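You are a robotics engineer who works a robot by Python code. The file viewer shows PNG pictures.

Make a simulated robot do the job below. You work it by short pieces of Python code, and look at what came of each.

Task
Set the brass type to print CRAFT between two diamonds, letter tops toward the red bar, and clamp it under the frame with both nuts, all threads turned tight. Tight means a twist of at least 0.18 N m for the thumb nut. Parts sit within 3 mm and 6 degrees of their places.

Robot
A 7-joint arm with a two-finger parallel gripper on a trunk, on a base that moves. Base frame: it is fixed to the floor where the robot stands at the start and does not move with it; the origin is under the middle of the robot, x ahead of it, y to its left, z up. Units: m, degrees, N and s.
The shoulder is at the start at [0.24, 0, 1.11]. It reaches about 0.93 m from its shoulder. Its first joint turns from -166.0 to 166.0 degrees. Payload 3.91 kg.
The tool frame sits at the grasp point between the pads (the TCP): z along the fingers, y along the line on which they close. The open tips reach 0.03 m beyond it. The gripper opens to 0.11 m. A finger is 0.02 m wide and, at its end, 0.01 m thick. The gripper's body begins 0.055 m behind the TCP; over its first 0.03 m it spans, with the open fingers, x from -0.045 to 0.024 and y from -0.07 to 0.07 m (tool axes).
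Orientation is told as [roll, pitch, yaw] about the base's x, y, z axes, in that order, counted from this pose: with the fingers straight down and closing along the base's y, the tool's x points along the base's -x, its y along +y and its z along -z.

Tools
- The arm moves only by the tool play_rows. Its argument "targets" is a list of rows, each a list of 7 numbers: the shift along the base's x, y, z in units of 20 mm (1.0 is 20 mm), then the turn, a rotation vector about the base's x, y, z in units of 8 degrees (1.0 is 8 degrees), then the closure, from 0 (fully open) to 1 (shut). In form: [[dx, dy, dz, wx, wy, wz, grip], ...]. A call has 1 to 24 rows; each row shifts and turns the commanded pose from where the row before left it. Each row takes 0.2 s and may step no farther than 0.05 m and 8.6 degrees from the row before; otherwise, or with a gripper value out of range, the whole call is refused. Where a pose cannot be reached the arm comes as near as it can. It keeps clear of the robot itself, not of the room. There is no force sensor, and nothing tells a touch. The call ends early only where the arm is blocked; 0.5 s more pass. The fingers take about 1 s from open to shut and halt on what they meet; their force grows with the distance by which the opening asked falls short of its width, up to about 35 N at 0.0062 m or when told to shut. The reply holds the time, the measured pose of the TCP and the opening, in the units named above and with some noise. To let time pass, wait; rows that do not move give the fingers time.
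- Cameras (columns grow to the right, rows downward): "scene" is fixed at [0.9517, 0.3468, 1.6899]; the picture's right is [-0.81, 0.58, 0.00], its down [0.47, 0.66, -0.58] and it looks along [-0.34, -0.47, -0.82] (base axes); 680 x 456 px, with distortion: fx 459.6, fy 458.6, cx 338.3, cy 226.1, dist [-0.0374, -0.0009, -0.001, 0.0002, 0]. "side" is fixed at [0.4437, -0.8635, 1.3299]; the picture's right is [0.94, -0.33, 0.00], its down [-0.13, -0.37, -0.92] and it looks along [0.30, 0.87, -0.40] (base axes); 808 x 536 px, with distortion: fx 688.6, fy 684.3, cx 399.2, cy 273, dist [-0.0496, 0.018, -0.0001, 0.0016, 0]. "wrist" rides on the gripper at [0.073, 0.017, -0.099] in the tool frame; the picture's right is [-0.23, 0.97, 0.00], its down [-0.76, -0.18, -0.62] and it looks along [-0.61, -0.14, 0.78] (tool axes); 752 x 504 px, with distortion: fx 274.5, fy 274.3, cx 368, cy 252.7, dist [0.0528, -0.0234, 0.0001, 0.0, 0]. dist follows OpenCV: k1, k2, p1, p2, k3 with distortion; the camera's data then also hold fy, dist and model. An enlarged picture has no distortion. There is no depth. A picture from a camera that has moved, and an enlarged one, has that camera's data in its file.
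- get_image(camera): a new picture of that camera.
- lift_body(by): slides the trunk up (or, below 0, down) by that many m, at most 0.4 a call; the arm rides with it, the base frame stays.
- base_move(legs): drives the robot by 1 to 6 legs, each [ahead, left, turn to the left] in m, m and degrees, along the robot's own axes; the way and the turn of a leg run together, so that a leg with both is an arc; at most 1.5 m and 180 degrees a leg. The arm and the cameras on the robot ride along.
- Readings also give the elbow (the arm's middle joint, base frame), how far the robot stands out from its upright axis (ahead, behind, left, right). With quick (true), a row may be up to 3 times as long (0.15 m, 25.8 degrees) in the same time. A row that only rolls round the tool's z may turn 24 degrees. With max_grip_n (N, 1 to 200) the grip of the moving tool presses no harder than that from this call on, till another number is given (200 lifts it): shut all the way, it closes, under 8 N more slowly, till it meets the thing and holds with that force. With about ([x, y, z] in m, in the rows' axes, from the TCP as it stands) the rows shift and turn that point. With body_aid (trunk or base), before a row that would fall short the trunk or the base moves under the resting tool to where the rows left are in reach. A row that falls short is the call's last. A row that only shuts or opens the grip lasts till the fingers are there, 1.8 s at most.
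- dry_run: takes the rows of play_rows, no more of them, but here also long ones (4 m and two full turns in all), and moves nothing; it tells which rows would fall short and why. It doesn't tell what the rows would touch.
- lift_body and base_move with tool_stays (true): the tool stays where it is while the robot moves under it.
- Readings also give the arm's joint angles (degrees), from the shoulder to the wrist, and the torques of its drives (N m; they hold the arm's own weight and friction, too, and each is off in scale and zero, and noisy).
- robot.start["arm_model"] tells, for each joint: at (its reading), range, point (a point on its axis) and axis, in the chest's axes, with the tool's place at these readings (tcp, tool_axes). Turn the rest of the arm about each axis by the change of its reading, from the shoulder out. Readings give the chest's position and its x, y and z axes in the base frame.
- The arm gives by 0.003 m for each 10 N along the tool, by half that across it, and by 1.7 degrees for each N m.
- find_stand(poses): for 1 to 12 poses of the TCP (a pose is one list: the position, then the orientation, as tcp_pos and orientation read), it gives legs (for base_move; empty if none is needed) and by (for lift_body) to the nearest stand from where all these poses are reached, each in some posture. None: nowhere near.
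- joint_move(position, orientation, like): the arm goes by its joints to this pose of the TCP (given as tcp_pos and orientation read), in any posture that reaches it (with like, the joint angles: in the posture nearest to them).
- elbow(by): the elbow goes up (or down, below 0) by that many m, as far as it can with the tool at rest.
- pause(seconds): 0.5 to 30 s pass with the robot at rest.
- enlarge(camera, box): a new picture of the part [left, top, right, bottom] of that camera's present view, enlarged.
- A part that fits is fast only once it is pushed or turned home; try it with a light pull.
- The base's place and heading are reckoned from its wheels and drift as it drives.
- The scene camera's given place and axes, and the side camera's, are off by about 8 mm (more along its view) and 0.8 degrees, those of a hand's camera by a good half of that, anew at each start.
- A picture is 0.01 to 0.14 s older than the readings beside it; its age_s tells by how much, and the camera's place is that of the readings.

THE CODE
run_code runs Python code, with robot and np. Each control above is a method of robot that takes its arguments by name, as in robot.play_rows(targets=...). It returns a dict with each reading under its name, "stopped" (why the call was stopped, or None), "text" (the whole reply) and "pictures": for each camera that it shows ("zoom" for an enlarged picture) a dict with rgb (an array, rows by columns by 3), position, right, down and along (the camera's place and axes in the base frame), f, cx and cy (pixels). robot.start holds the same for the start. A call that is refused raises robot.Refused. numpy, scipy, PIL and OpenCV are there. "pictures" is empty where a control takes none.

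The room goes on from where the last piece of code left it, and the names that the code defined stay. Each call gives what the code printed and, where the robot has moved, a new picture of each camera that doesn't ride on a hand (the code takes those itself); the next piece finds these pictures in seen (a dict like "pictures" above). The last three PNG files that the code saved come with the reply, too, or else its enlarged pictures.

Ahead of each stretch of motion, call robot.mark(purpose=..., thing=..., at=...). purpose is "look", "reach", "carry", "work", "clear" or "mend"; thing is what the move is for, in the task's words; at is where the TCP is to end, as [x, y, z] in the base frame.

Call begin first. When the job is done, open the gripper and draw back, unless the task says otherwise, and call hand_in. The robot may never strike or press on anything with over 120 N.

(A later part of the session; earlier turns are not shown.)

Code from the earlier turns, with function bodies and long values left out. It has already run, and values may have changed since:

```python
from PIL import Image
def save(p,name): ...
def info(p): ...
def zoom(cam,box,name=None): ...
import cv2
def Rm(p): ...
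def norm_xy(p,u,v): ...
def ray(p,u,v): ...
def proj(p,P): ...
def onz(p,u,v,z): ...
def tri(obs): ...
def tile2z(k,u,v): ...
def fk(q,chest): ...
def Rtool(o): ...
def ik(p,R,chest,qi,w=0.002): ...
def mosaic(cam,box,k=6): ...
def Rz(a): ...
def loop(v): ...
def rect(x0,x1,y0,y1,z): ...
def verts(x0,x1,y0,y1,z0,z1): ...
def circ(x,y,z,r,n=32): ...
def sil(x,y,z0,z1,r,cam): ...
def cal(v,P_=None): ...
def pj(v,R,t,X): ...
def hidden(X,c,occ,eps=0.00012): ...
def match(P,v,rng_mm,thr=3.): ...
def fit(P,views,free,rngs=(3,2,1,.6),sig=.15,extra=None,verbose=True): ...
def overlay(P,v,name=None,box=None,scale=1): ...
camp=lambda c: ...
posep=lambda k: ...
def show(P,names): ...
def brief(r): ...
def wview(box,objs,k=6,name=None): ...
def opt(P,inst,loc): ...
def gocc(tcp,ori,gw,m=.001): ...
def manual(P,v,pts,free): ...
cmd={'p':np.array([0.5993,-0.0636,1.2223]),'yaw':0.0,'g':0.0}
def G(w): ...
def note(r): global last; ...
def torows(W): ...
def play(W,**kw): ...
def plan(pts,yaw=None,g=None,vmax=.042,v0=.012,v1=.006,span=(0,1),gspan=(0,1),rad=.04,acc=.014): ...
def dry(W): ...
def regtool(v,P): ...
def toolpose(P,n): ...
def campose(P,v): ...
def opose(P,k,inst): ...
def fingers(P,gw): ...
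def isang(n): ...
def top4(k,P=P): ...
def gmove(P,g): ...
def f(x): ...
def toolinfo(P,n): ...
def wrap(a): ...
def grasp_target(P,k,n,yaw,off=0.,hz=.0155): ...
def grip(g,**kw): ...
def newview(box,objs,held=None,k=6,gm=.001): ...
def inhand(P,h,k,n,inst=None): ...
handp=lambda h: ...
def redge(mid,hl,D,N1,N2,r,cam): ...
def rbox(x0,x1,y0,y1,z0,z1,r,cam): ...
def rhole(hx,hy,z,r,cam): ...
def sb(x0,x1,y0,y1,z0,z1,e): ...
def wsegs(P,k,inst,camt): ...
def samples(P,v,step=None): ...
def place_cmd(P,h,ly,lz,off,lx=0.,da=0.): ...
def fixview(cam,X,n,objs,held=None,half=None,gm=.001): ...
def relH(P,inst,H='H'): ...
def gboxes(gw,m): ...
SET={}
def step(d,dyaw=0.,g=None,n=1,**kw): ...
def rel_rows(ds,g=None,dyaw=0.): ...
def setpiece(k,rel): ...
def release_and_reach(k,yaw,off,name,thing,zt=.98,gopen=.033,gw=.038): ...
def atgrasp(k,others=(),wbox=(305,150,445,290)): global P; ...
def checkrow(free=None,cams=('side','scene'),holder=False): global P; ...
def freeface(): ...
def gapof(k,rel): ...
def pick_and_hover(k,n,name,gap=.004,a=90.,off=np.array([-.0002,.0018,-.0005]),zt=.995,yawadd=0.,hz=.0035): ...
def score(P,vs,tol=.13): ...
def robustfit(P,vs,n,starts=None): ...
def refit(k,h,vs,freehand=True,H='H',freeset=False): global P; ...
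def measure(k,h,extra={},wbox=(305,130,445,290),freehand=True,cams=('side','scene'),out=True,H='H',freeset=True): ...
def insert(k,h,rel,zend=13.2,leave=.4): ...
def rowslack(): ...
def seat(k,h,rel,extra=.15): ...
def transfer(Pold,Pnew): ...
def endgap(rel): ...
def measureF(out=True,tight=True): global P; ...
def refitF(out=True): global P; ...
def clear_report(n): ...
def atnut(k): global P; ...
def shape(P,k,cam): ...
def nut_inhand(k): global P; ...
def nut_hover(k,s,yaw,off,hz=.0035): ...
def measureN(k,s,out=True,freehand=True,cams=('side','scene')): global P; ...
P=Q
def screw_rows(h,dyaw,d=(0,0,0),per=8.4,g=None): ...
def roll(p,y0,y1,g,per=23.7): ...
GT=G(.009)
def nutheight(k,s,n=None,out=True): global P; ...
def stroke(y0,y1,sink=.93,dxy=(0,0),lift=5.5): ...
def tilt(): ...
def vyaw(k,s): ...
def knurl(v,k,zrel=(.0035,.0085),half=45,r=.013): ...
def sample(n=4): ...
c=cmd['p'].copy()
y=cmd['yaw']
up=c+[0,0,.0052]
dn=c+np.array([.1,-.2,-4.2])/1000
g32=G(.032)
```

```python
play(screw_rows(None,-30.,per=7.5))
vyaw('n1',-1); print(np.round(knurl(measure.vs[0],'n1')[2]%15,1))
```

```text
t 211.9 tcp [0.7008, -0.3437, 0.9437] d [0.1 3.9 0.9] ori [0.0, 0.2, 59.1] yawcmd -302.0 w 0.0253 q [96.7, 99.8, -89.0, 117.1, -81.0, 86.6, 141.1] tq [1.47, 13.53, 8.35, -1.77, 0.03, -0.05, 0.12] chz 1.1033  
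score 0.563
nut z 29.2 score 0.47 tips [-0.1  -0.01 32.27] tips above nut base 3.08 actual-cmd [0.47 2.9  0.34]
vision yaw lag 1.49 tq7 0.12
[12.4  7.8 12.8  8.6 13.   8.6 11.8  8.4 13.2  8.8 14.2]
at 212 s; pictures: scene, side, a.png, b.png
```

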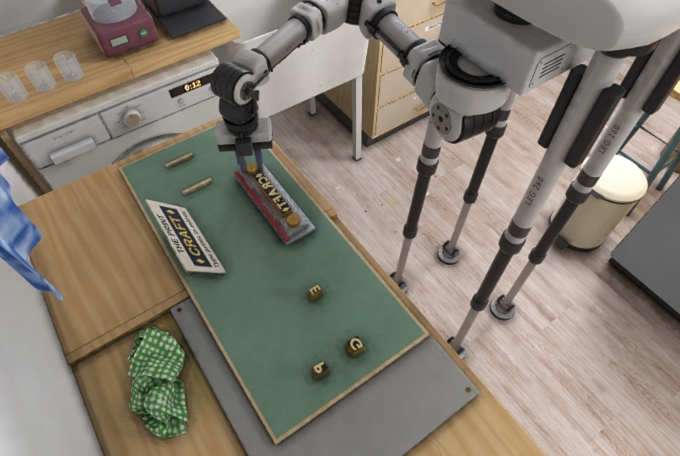

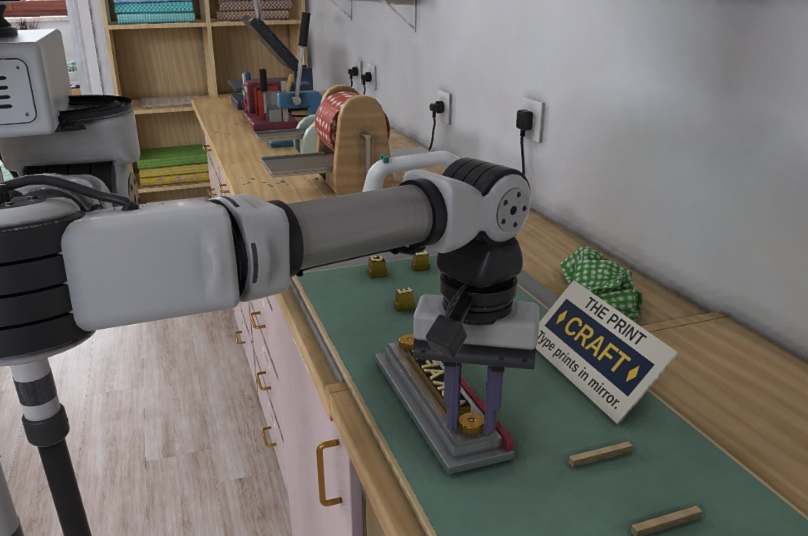

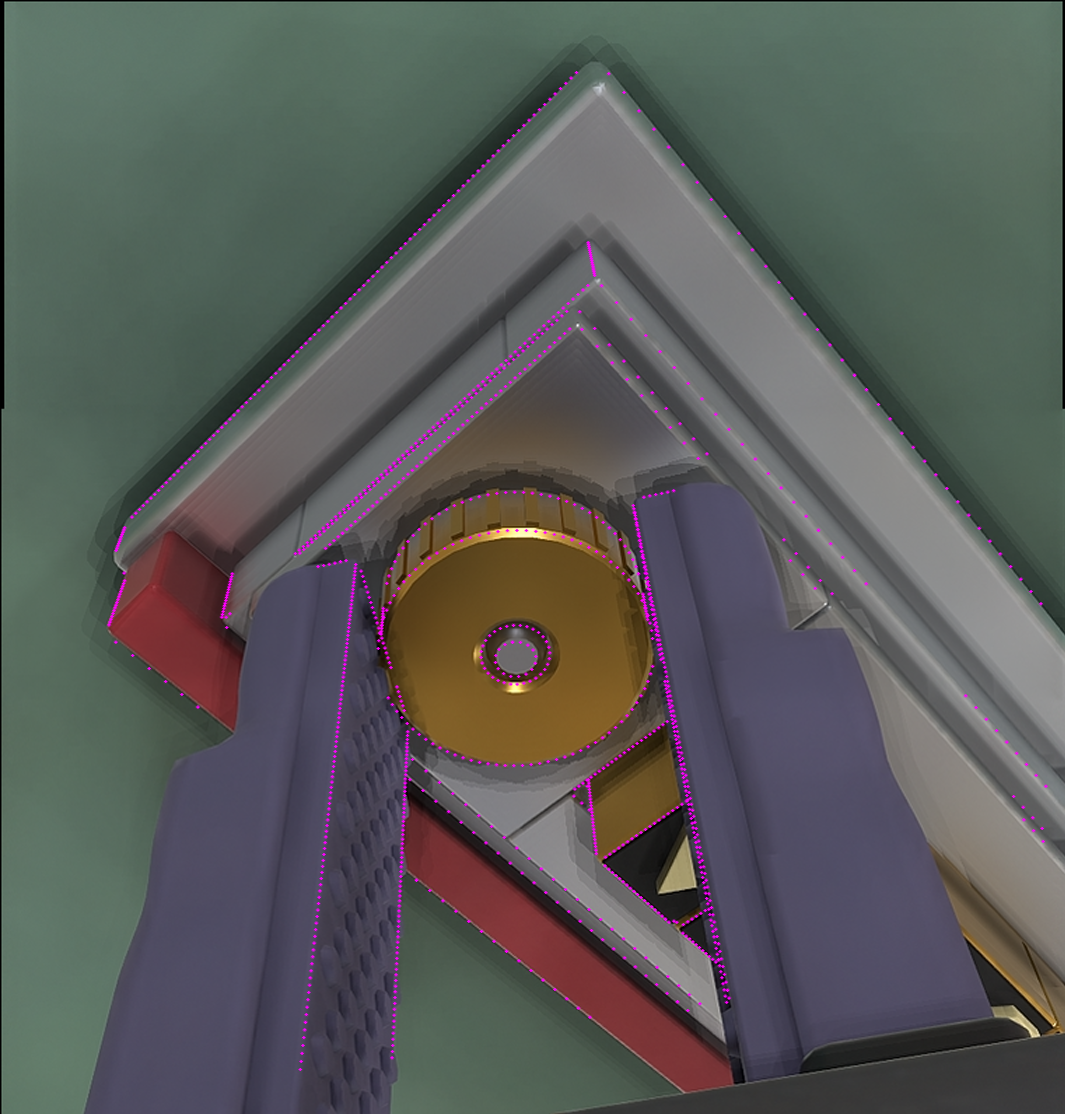

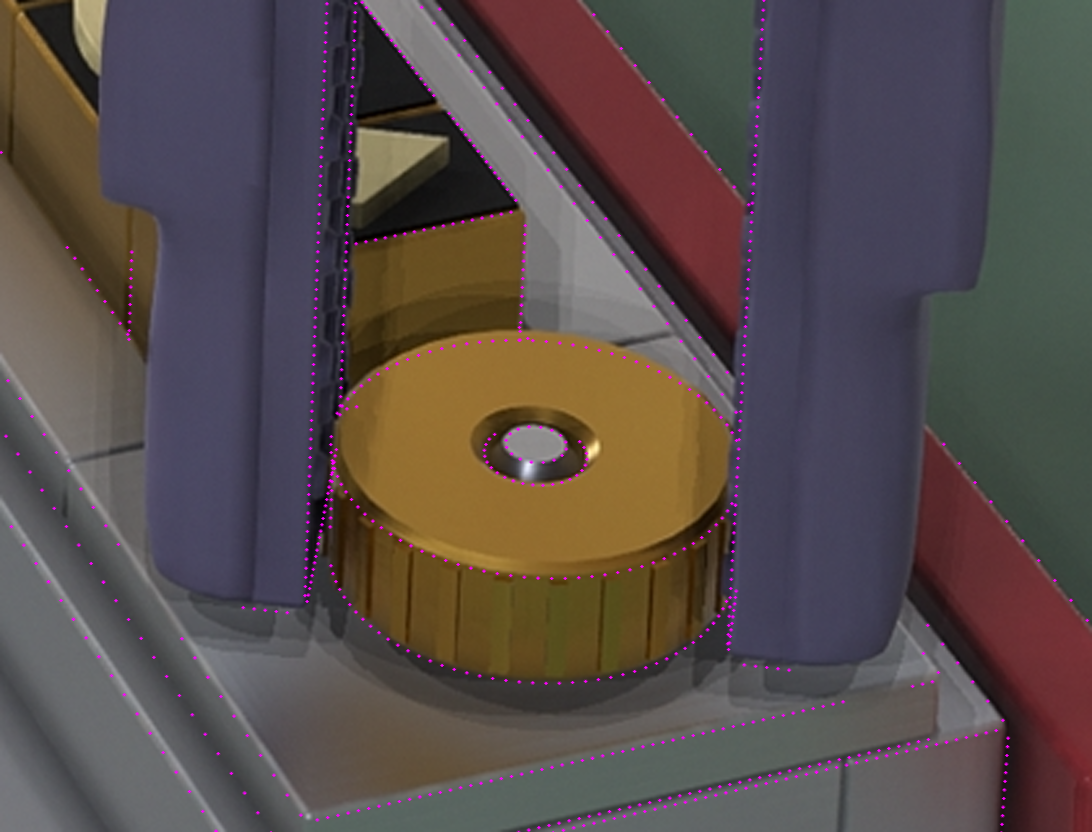

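```python
c=cmd['p'].copy(); g30=G(.0305)
robot.mark(purpose='work',thing='second nut',at=c.tolist())
play([[*c,-302.,g30]]+roll(c,-302.,-272.,g30,15.)+[[*c,-272.,1.]])
vyaw('n1',-1); print(np.round(knurl(measure.vs[0],'n1')[2]%15,1))
play(screw_rows(None,-23.,per=8.))
vyaw('n1',-1); print(np.round(knurl(measure.vs[0],'n1')[2]%15,1))
```

```text
t 214.2 tcp [0.7008, -0.3462, 0.9454] d [0.1 1.4 2.6] ori [0.0, 0.1, 88.6] yawcmd -272.0 w 0.0253 q [96.8, 98.5, -88.1, 117.0, -81.7, 87.8, 111.6] tq [1.18, 13.41, 8.32, -1.61, -0.06, 0.14, -0.01] chz 1.1032  
score 0.565
nut z 29.2 score 0.51 tips [-0.1  -0.76 33.6 ] tips above nut base 4.4 actual-cmd [0.37 2.01 1.66]
vision yaw lag 0.76 tq7 -0.01
[ 6.6 11.8  7.4 12.4 12.6  8.  11.8  8.   8.2 13.8]
t 215.3 tcp [0.7007, -0.346, 0.9454] d [-0.   1.6  2.6] ori [0.0, 0.3, 65.8] yawcmd -295.0 w 0.0247 q [96.7, 98.8, -88.9, 117.2, -81.9, 87.2, 134.5] tq [1.23, 13.51, 8.95, -1.7, 0.15, -0.18, 0.2] chz 1.1083  
score 0.557
nut z 29.18 score 0.5 tips [-0.23 -0.55 33.43] tips above nut base 4.25 actual-cmd [0.36 2.34 1.5 ]
vision yaw lag 0.95 tq7 0.2
[2.6 8.  3.6 8.4 4.6 8.4 3.8 4.  9.  4.4]
at 215 s; pictures: scene, side, a.png, b.png
```

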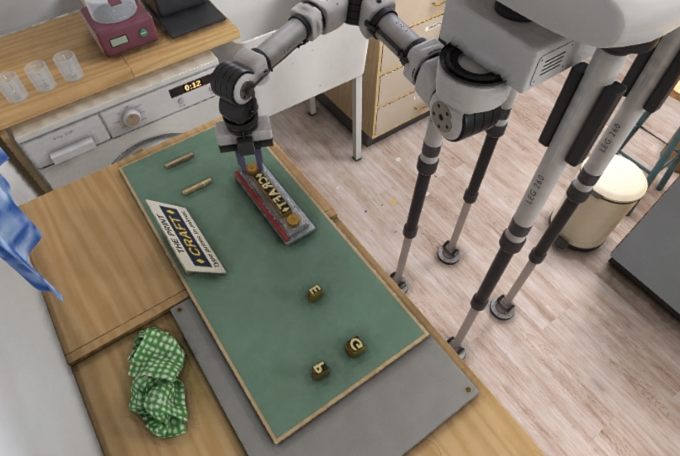

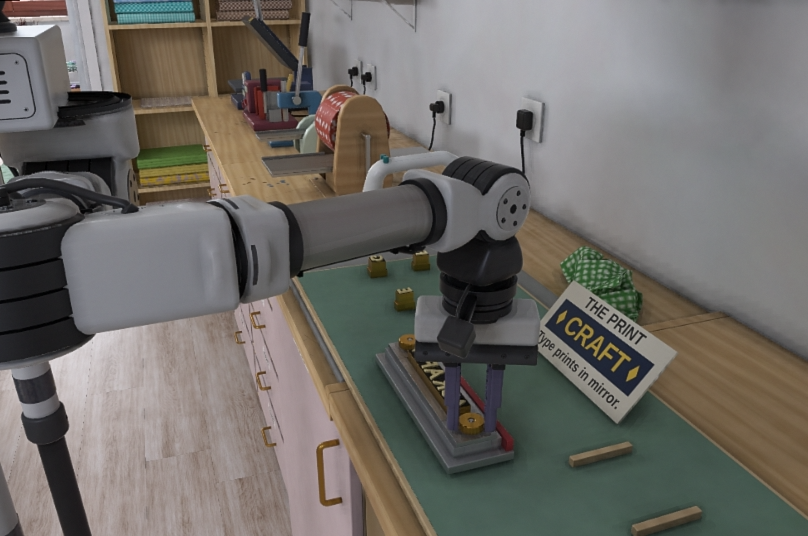

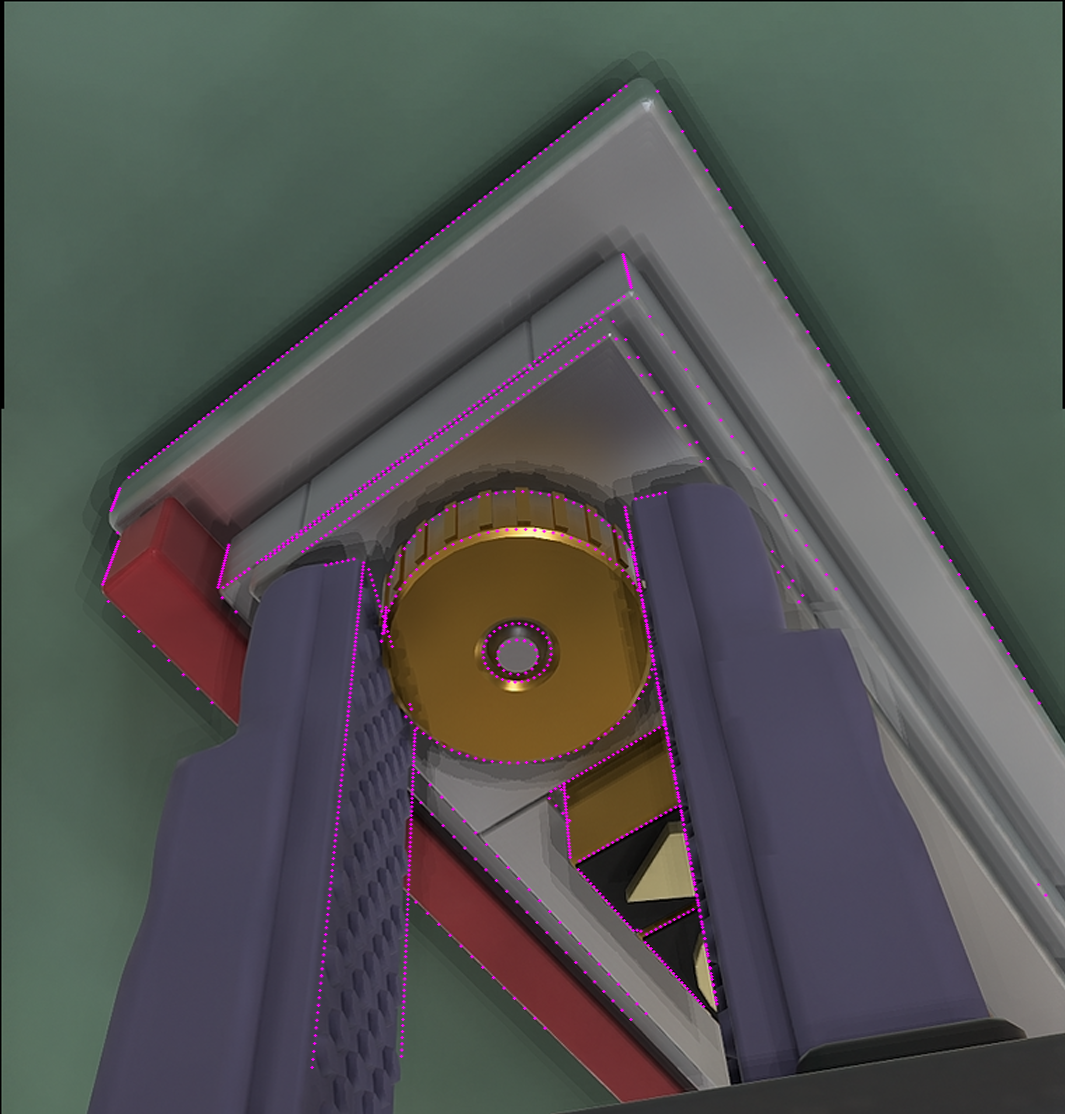

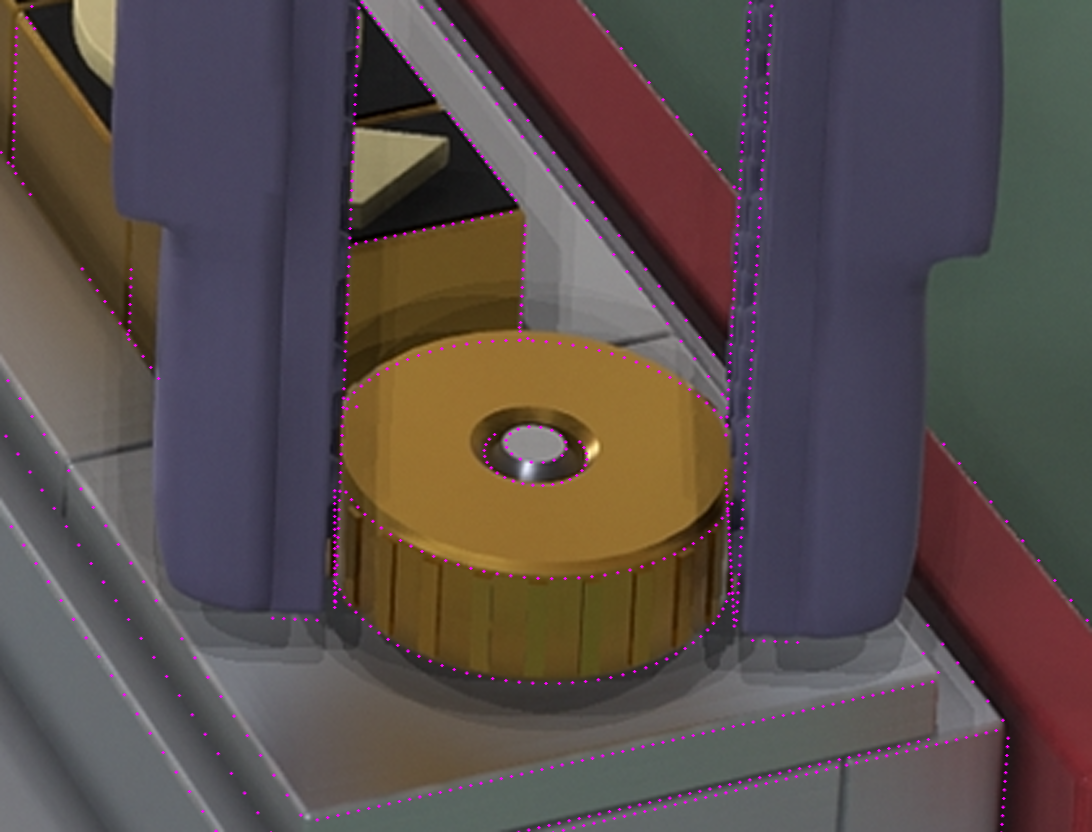

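```python
play(screw_rows(None,-7.,per=8.))
sample(2)
vyaw('n1',-1); print(np.round(knurl(measure.vs[0],'n1')[2]%15,1))
```

```text
t 215.9 tcp [0.7006, -0.346, 0.9454] d [-0.1  1.6  2.6] ori [-0.2, -0.1, 59.1] yawcmd -302.0 w 0.0248 q [97.0, 99.0, -89.1, 117.2, -81.5, 86.5, 140.9] tq [1.97, 12.75, 7.65, -1.31, 0.12, 0.09, 0.29] chz 1.1083  
t 216.9 tq7 [0.14 0.09] mean 0.115 lag [0.9 0.8] q7 141.2
score 0.562
nut z 29.2 score 0.47 tips [-0.27 -0.34 33.36] tips above nut base 4.16 actual-cmd [0.1  2.37 1.42]
vision yaw lag 0.72 tq7 0.29
[12.8  3.  13.8  3.4 14.6  3.  13.8 14.   4.2 14.4]
at 217 s; pictures: scene, side, a.png, b.png
```

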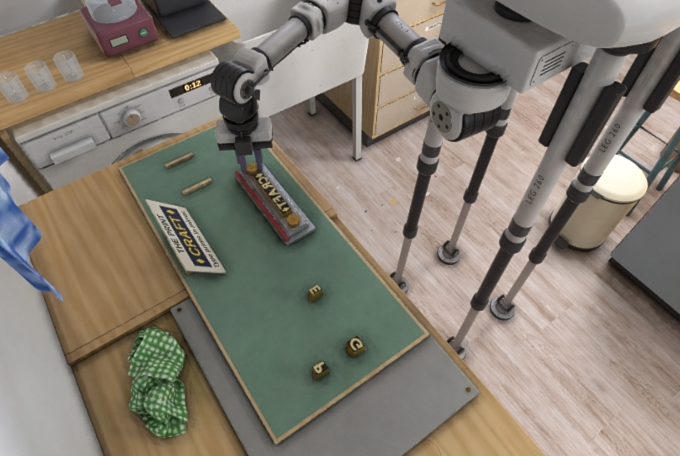

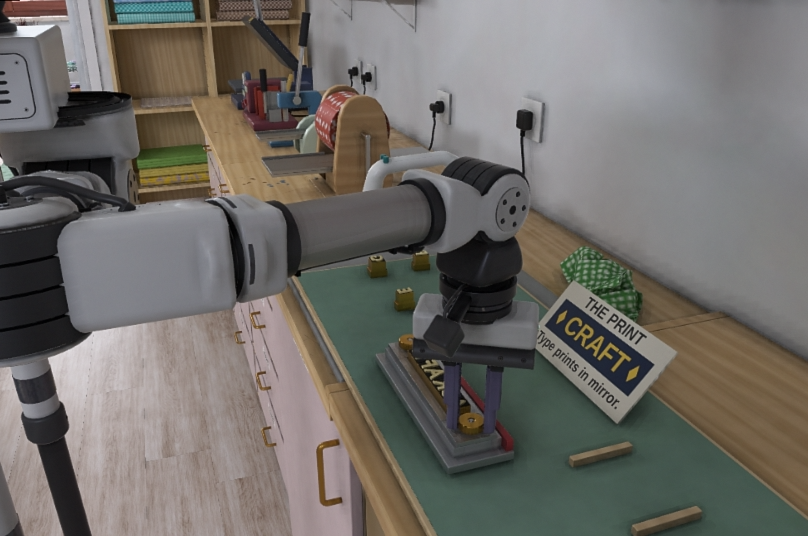

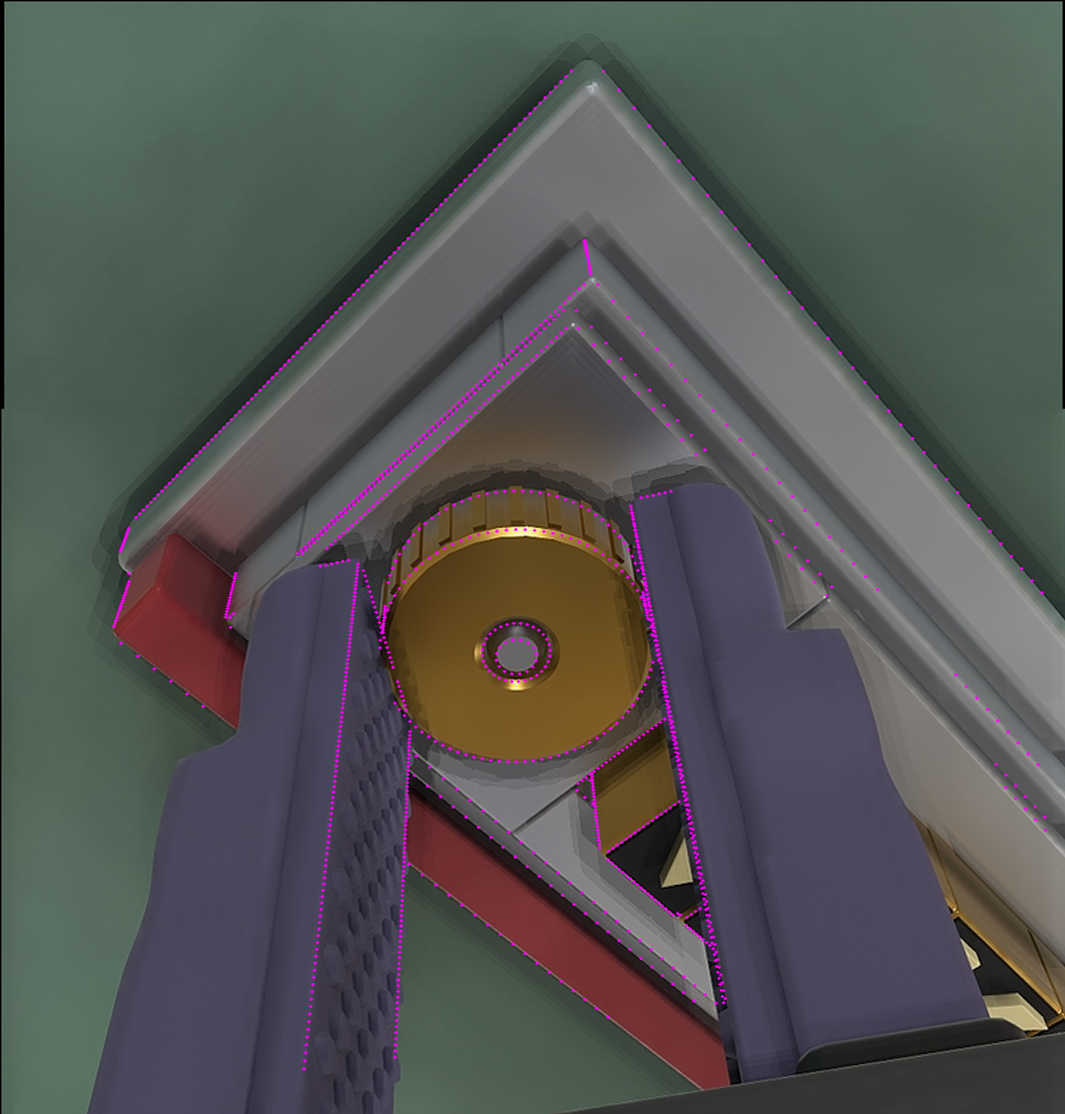

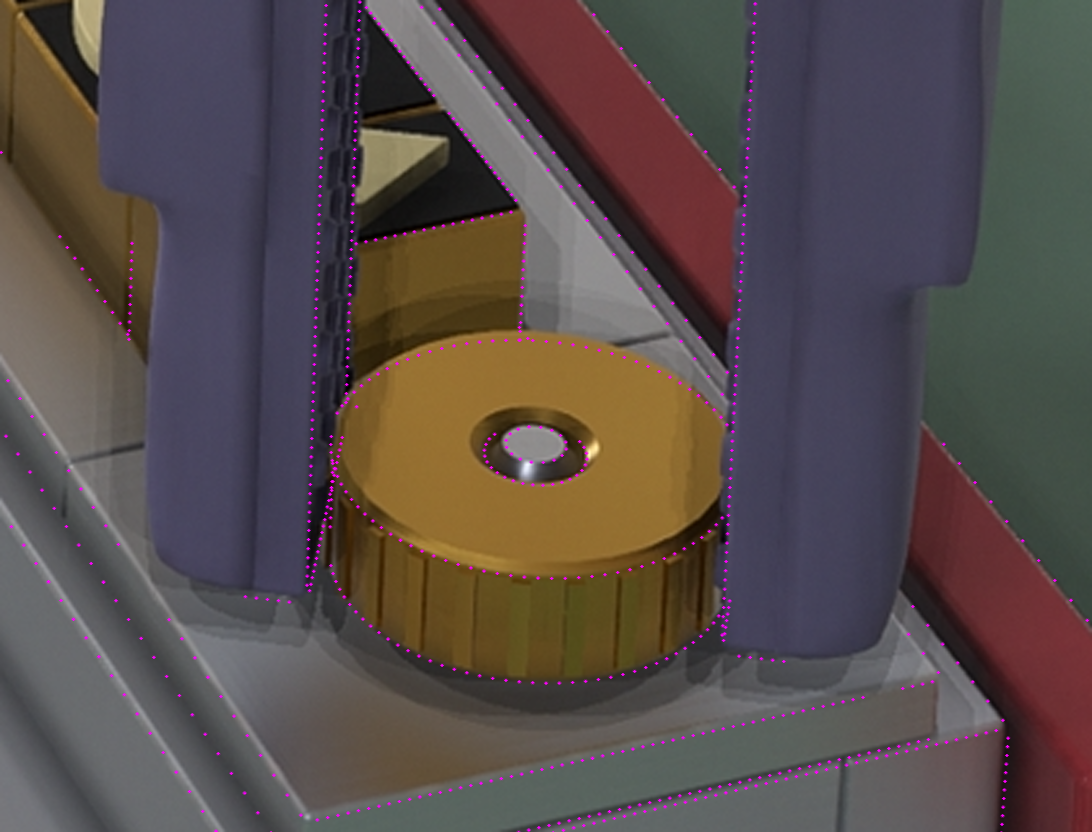

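```python
SET['n1']='tn1'
c=cmd['p'].copy(); end=np.array([.64,-.32,1.08])
robot.mark(purpose='clear',thing='second nut',at=end.tolist())
W=plan([[c[0],c[1],1.0],end],yaw=-270.,g=0.,v0=.008,v1=.01,span=(.25,1),gspan=(.25,.9),rad=.025)
W[:,4]=np.where(np.arange(len(W))>=0,np.interp(W[:,2],[.975,1.06],[G(.0305),0.]),W[:,4])
print(np.round(W,3)); print(dry(W))
play([[*c,cmd['yaw'],G(.0305)]]+list(W))
zoom('side',[350,310,550,490],'a.png'); zoom('scene',[215,145,335,255],'b.png')
r=robot.get_image(camera='wrist'); Image.fromarray(r['pictures']['wrist']['rgb']).save('c.png')
```

```text
[[   0.701   -0.348    0.955 -302.       0.723]
 [   0.701   -0.348    0.977 -302.       0.703]
 [   0.693   -0.344    1.008 -296.587    0.439]
 [   0.674   -0.335    1.035 -289.94     0.212]
 [   0.658   -0.328    1.056 -283.293    0.037]
 [   0.647   -0.323    1.071 -276.647    0.   ]
 [   0.64    -0.32     1.08  -270.       0.   ]]
every row is in reach
t 219.5 tcp [0.6404, -0.3183, 1.0815] d [0.4 1.7 1.5] ori [0.1, 0.0, 90.6] yawcmd -270.0 w 0.1099 q [104.4, 104.3, -67.9, 121.5, -65.8, 100.6, 111.6] tq [2.06, 11.16, 7.53, -2.63, -0.19, 0.11, -0.08] chz 1.1058
at 219 s; pictures: scene, side, a.png, b.png, c.png
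```

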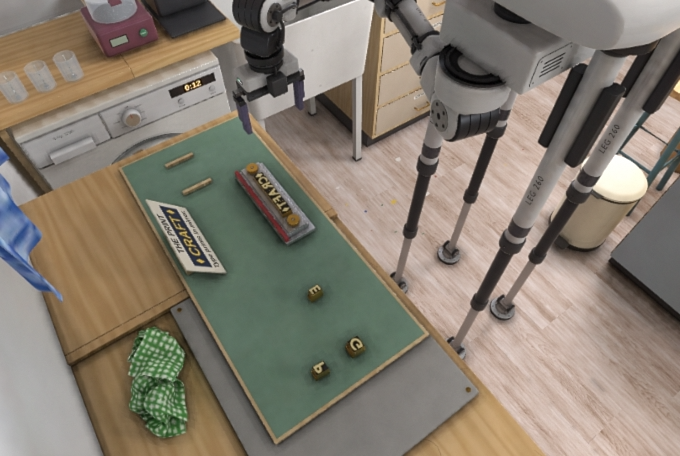

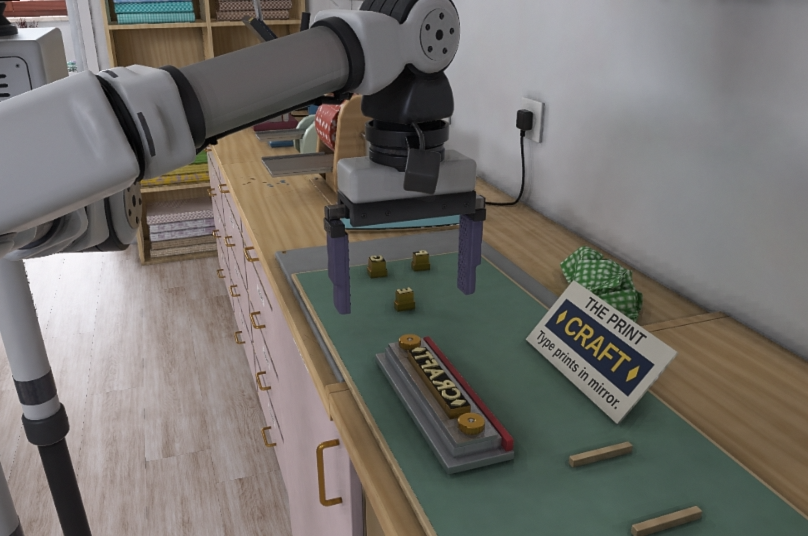

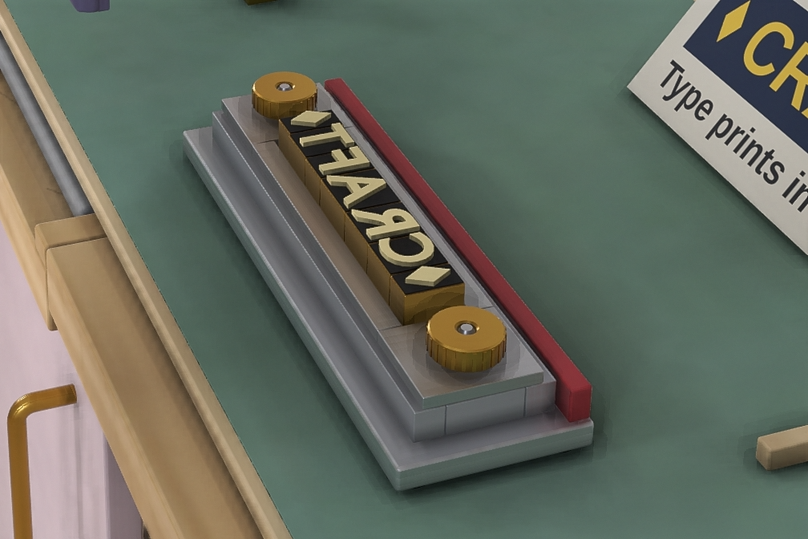

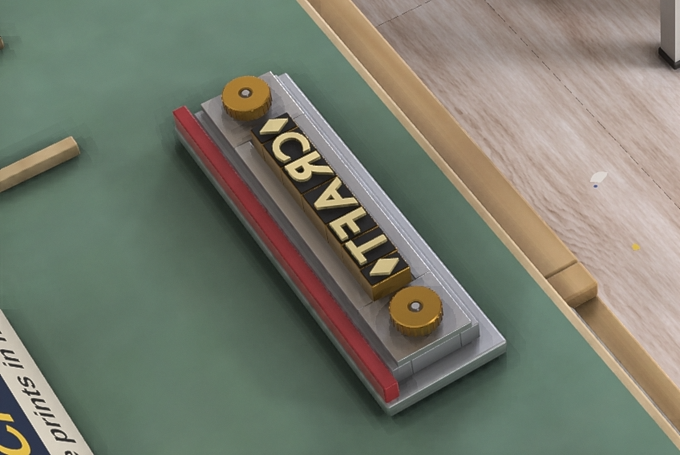

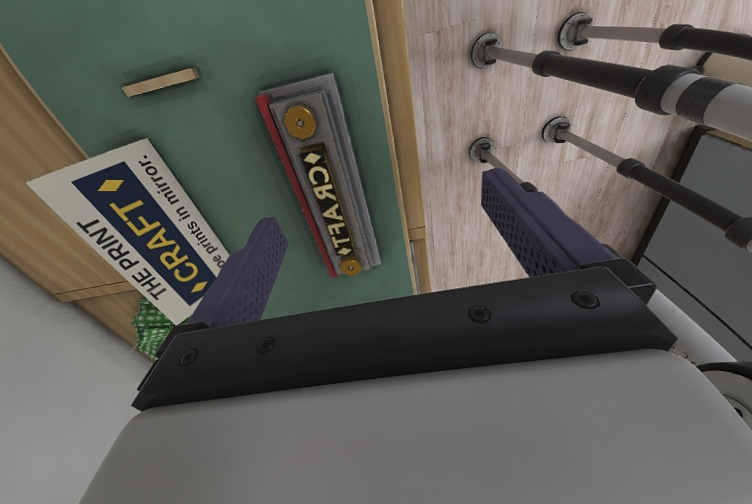

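```python
objs={'H':'H',**SET}
vs=[fixview('scene',opt(P,'H',(0,0,.03)),None,objs,half=(56,56)),fixview('side',opt(P,'H',(0,0,.03)),None,objs,half=(90,80))]
v=vs[0]; R,t=campose(P,v)
ys=np.arange(.125,-.125,-.0002); xs=np.arange(.045,-.045,-.0002)
X=np.stack([P['H_x']+xs[:,None]+0*ys[None],P['H_y']+ys[None]+0*xs[:,None],np.full((len(xs),len(ys)),P['zm']+.0419)],-1)
u=pj(v,R,t,X); top=cv2.remap(v['rgb'],u[...,0].astype(np.float32),u[...,1].astype(np.float32),cv2.INTER_CUBIC)
Image.fromarray(np.vstack([top,top[:,::-1]])).save('a.png')
overlay(P,vs[1],'b.png',None,1.1)
st=robot.start['pictures']; now={c:robot.get_image(camera=c)['pictures'][c]['rgb'] for c in('scene','side')}
Image.fromarray(np.hstack([st['scene']['rgb'],now['scene']])).save('c.png')
for k in('n1','n2'):
    only=[dict(w,skip=tuple(q for q in w['objs'] if q!=k)) for w in vs]; zs=np.arange(.028,.032,.0001)
    print(k,zs[np.argmax([score(dict(P,**{'t'+k+'_z':z}),only) for z in zs])])
```

```text
n1 0.029299999999999993
n2 0.029399999999999992
at 219 s; pictures: a.png, b.png, c.png
```

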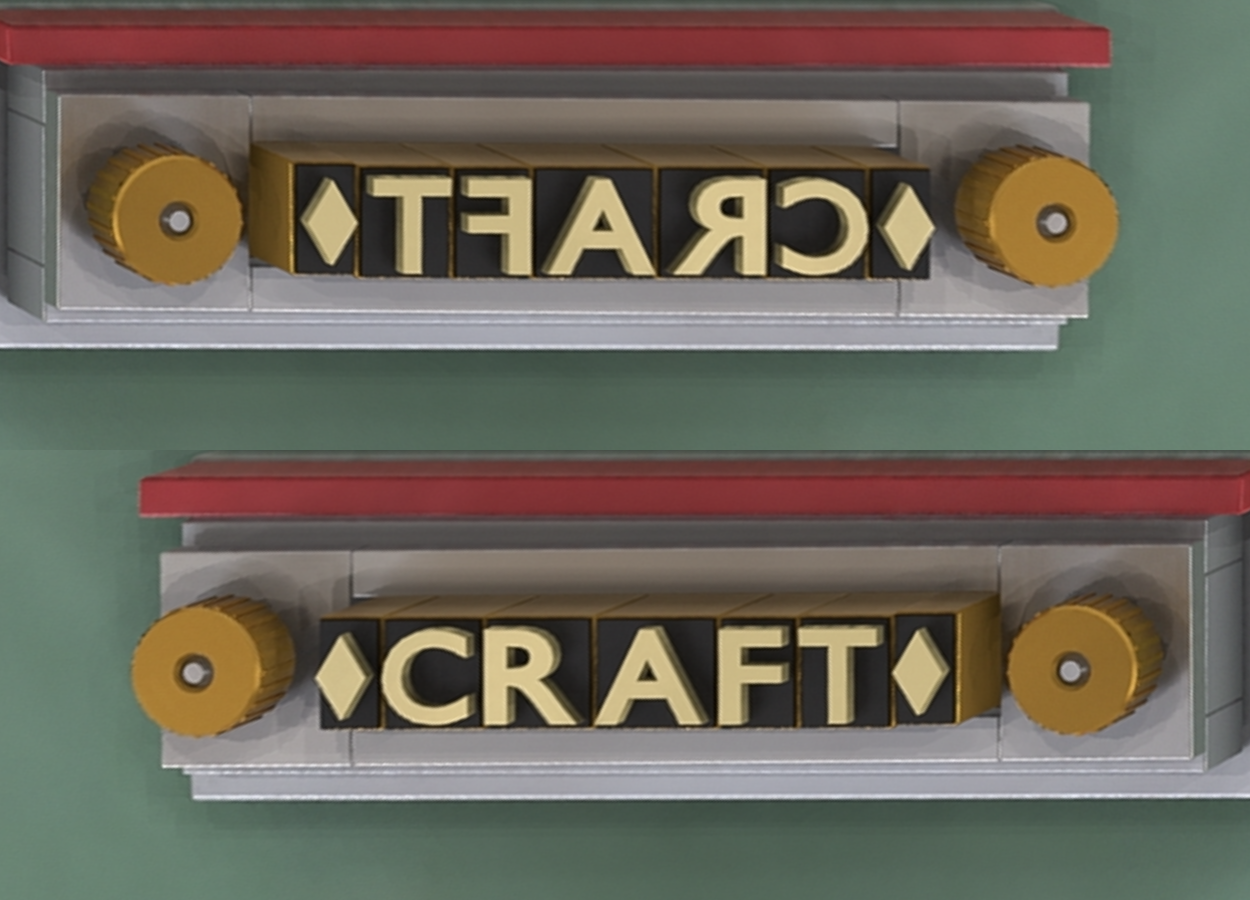

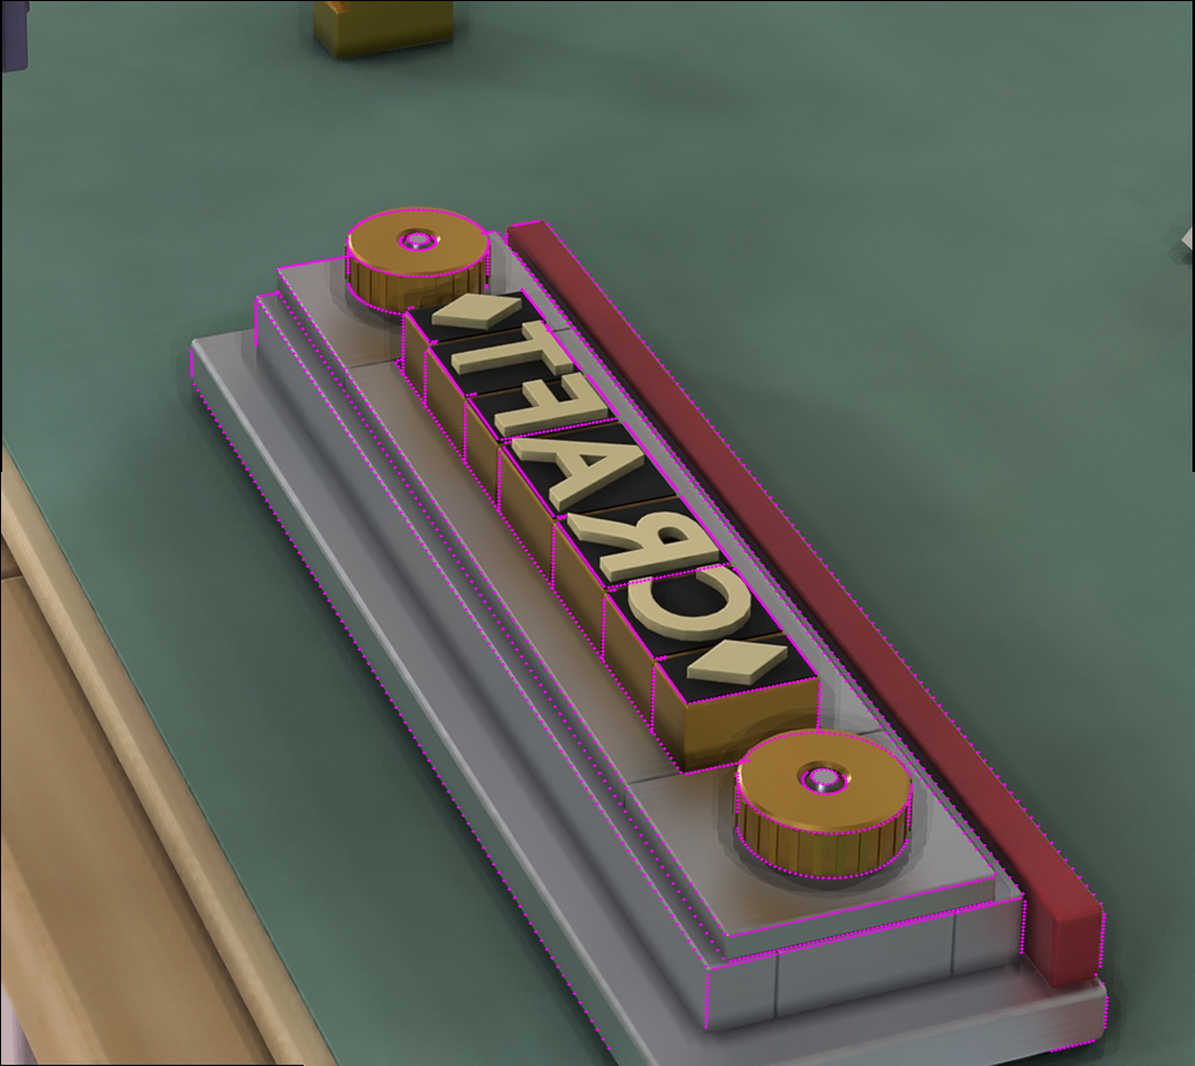

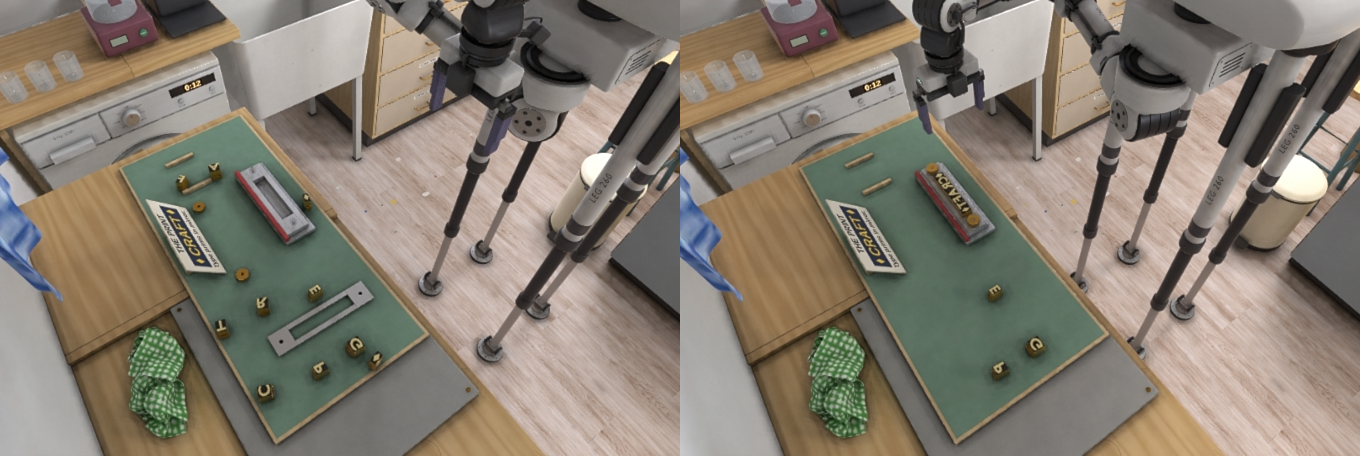

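Request:
hand_in()

```text
Handed in.
```

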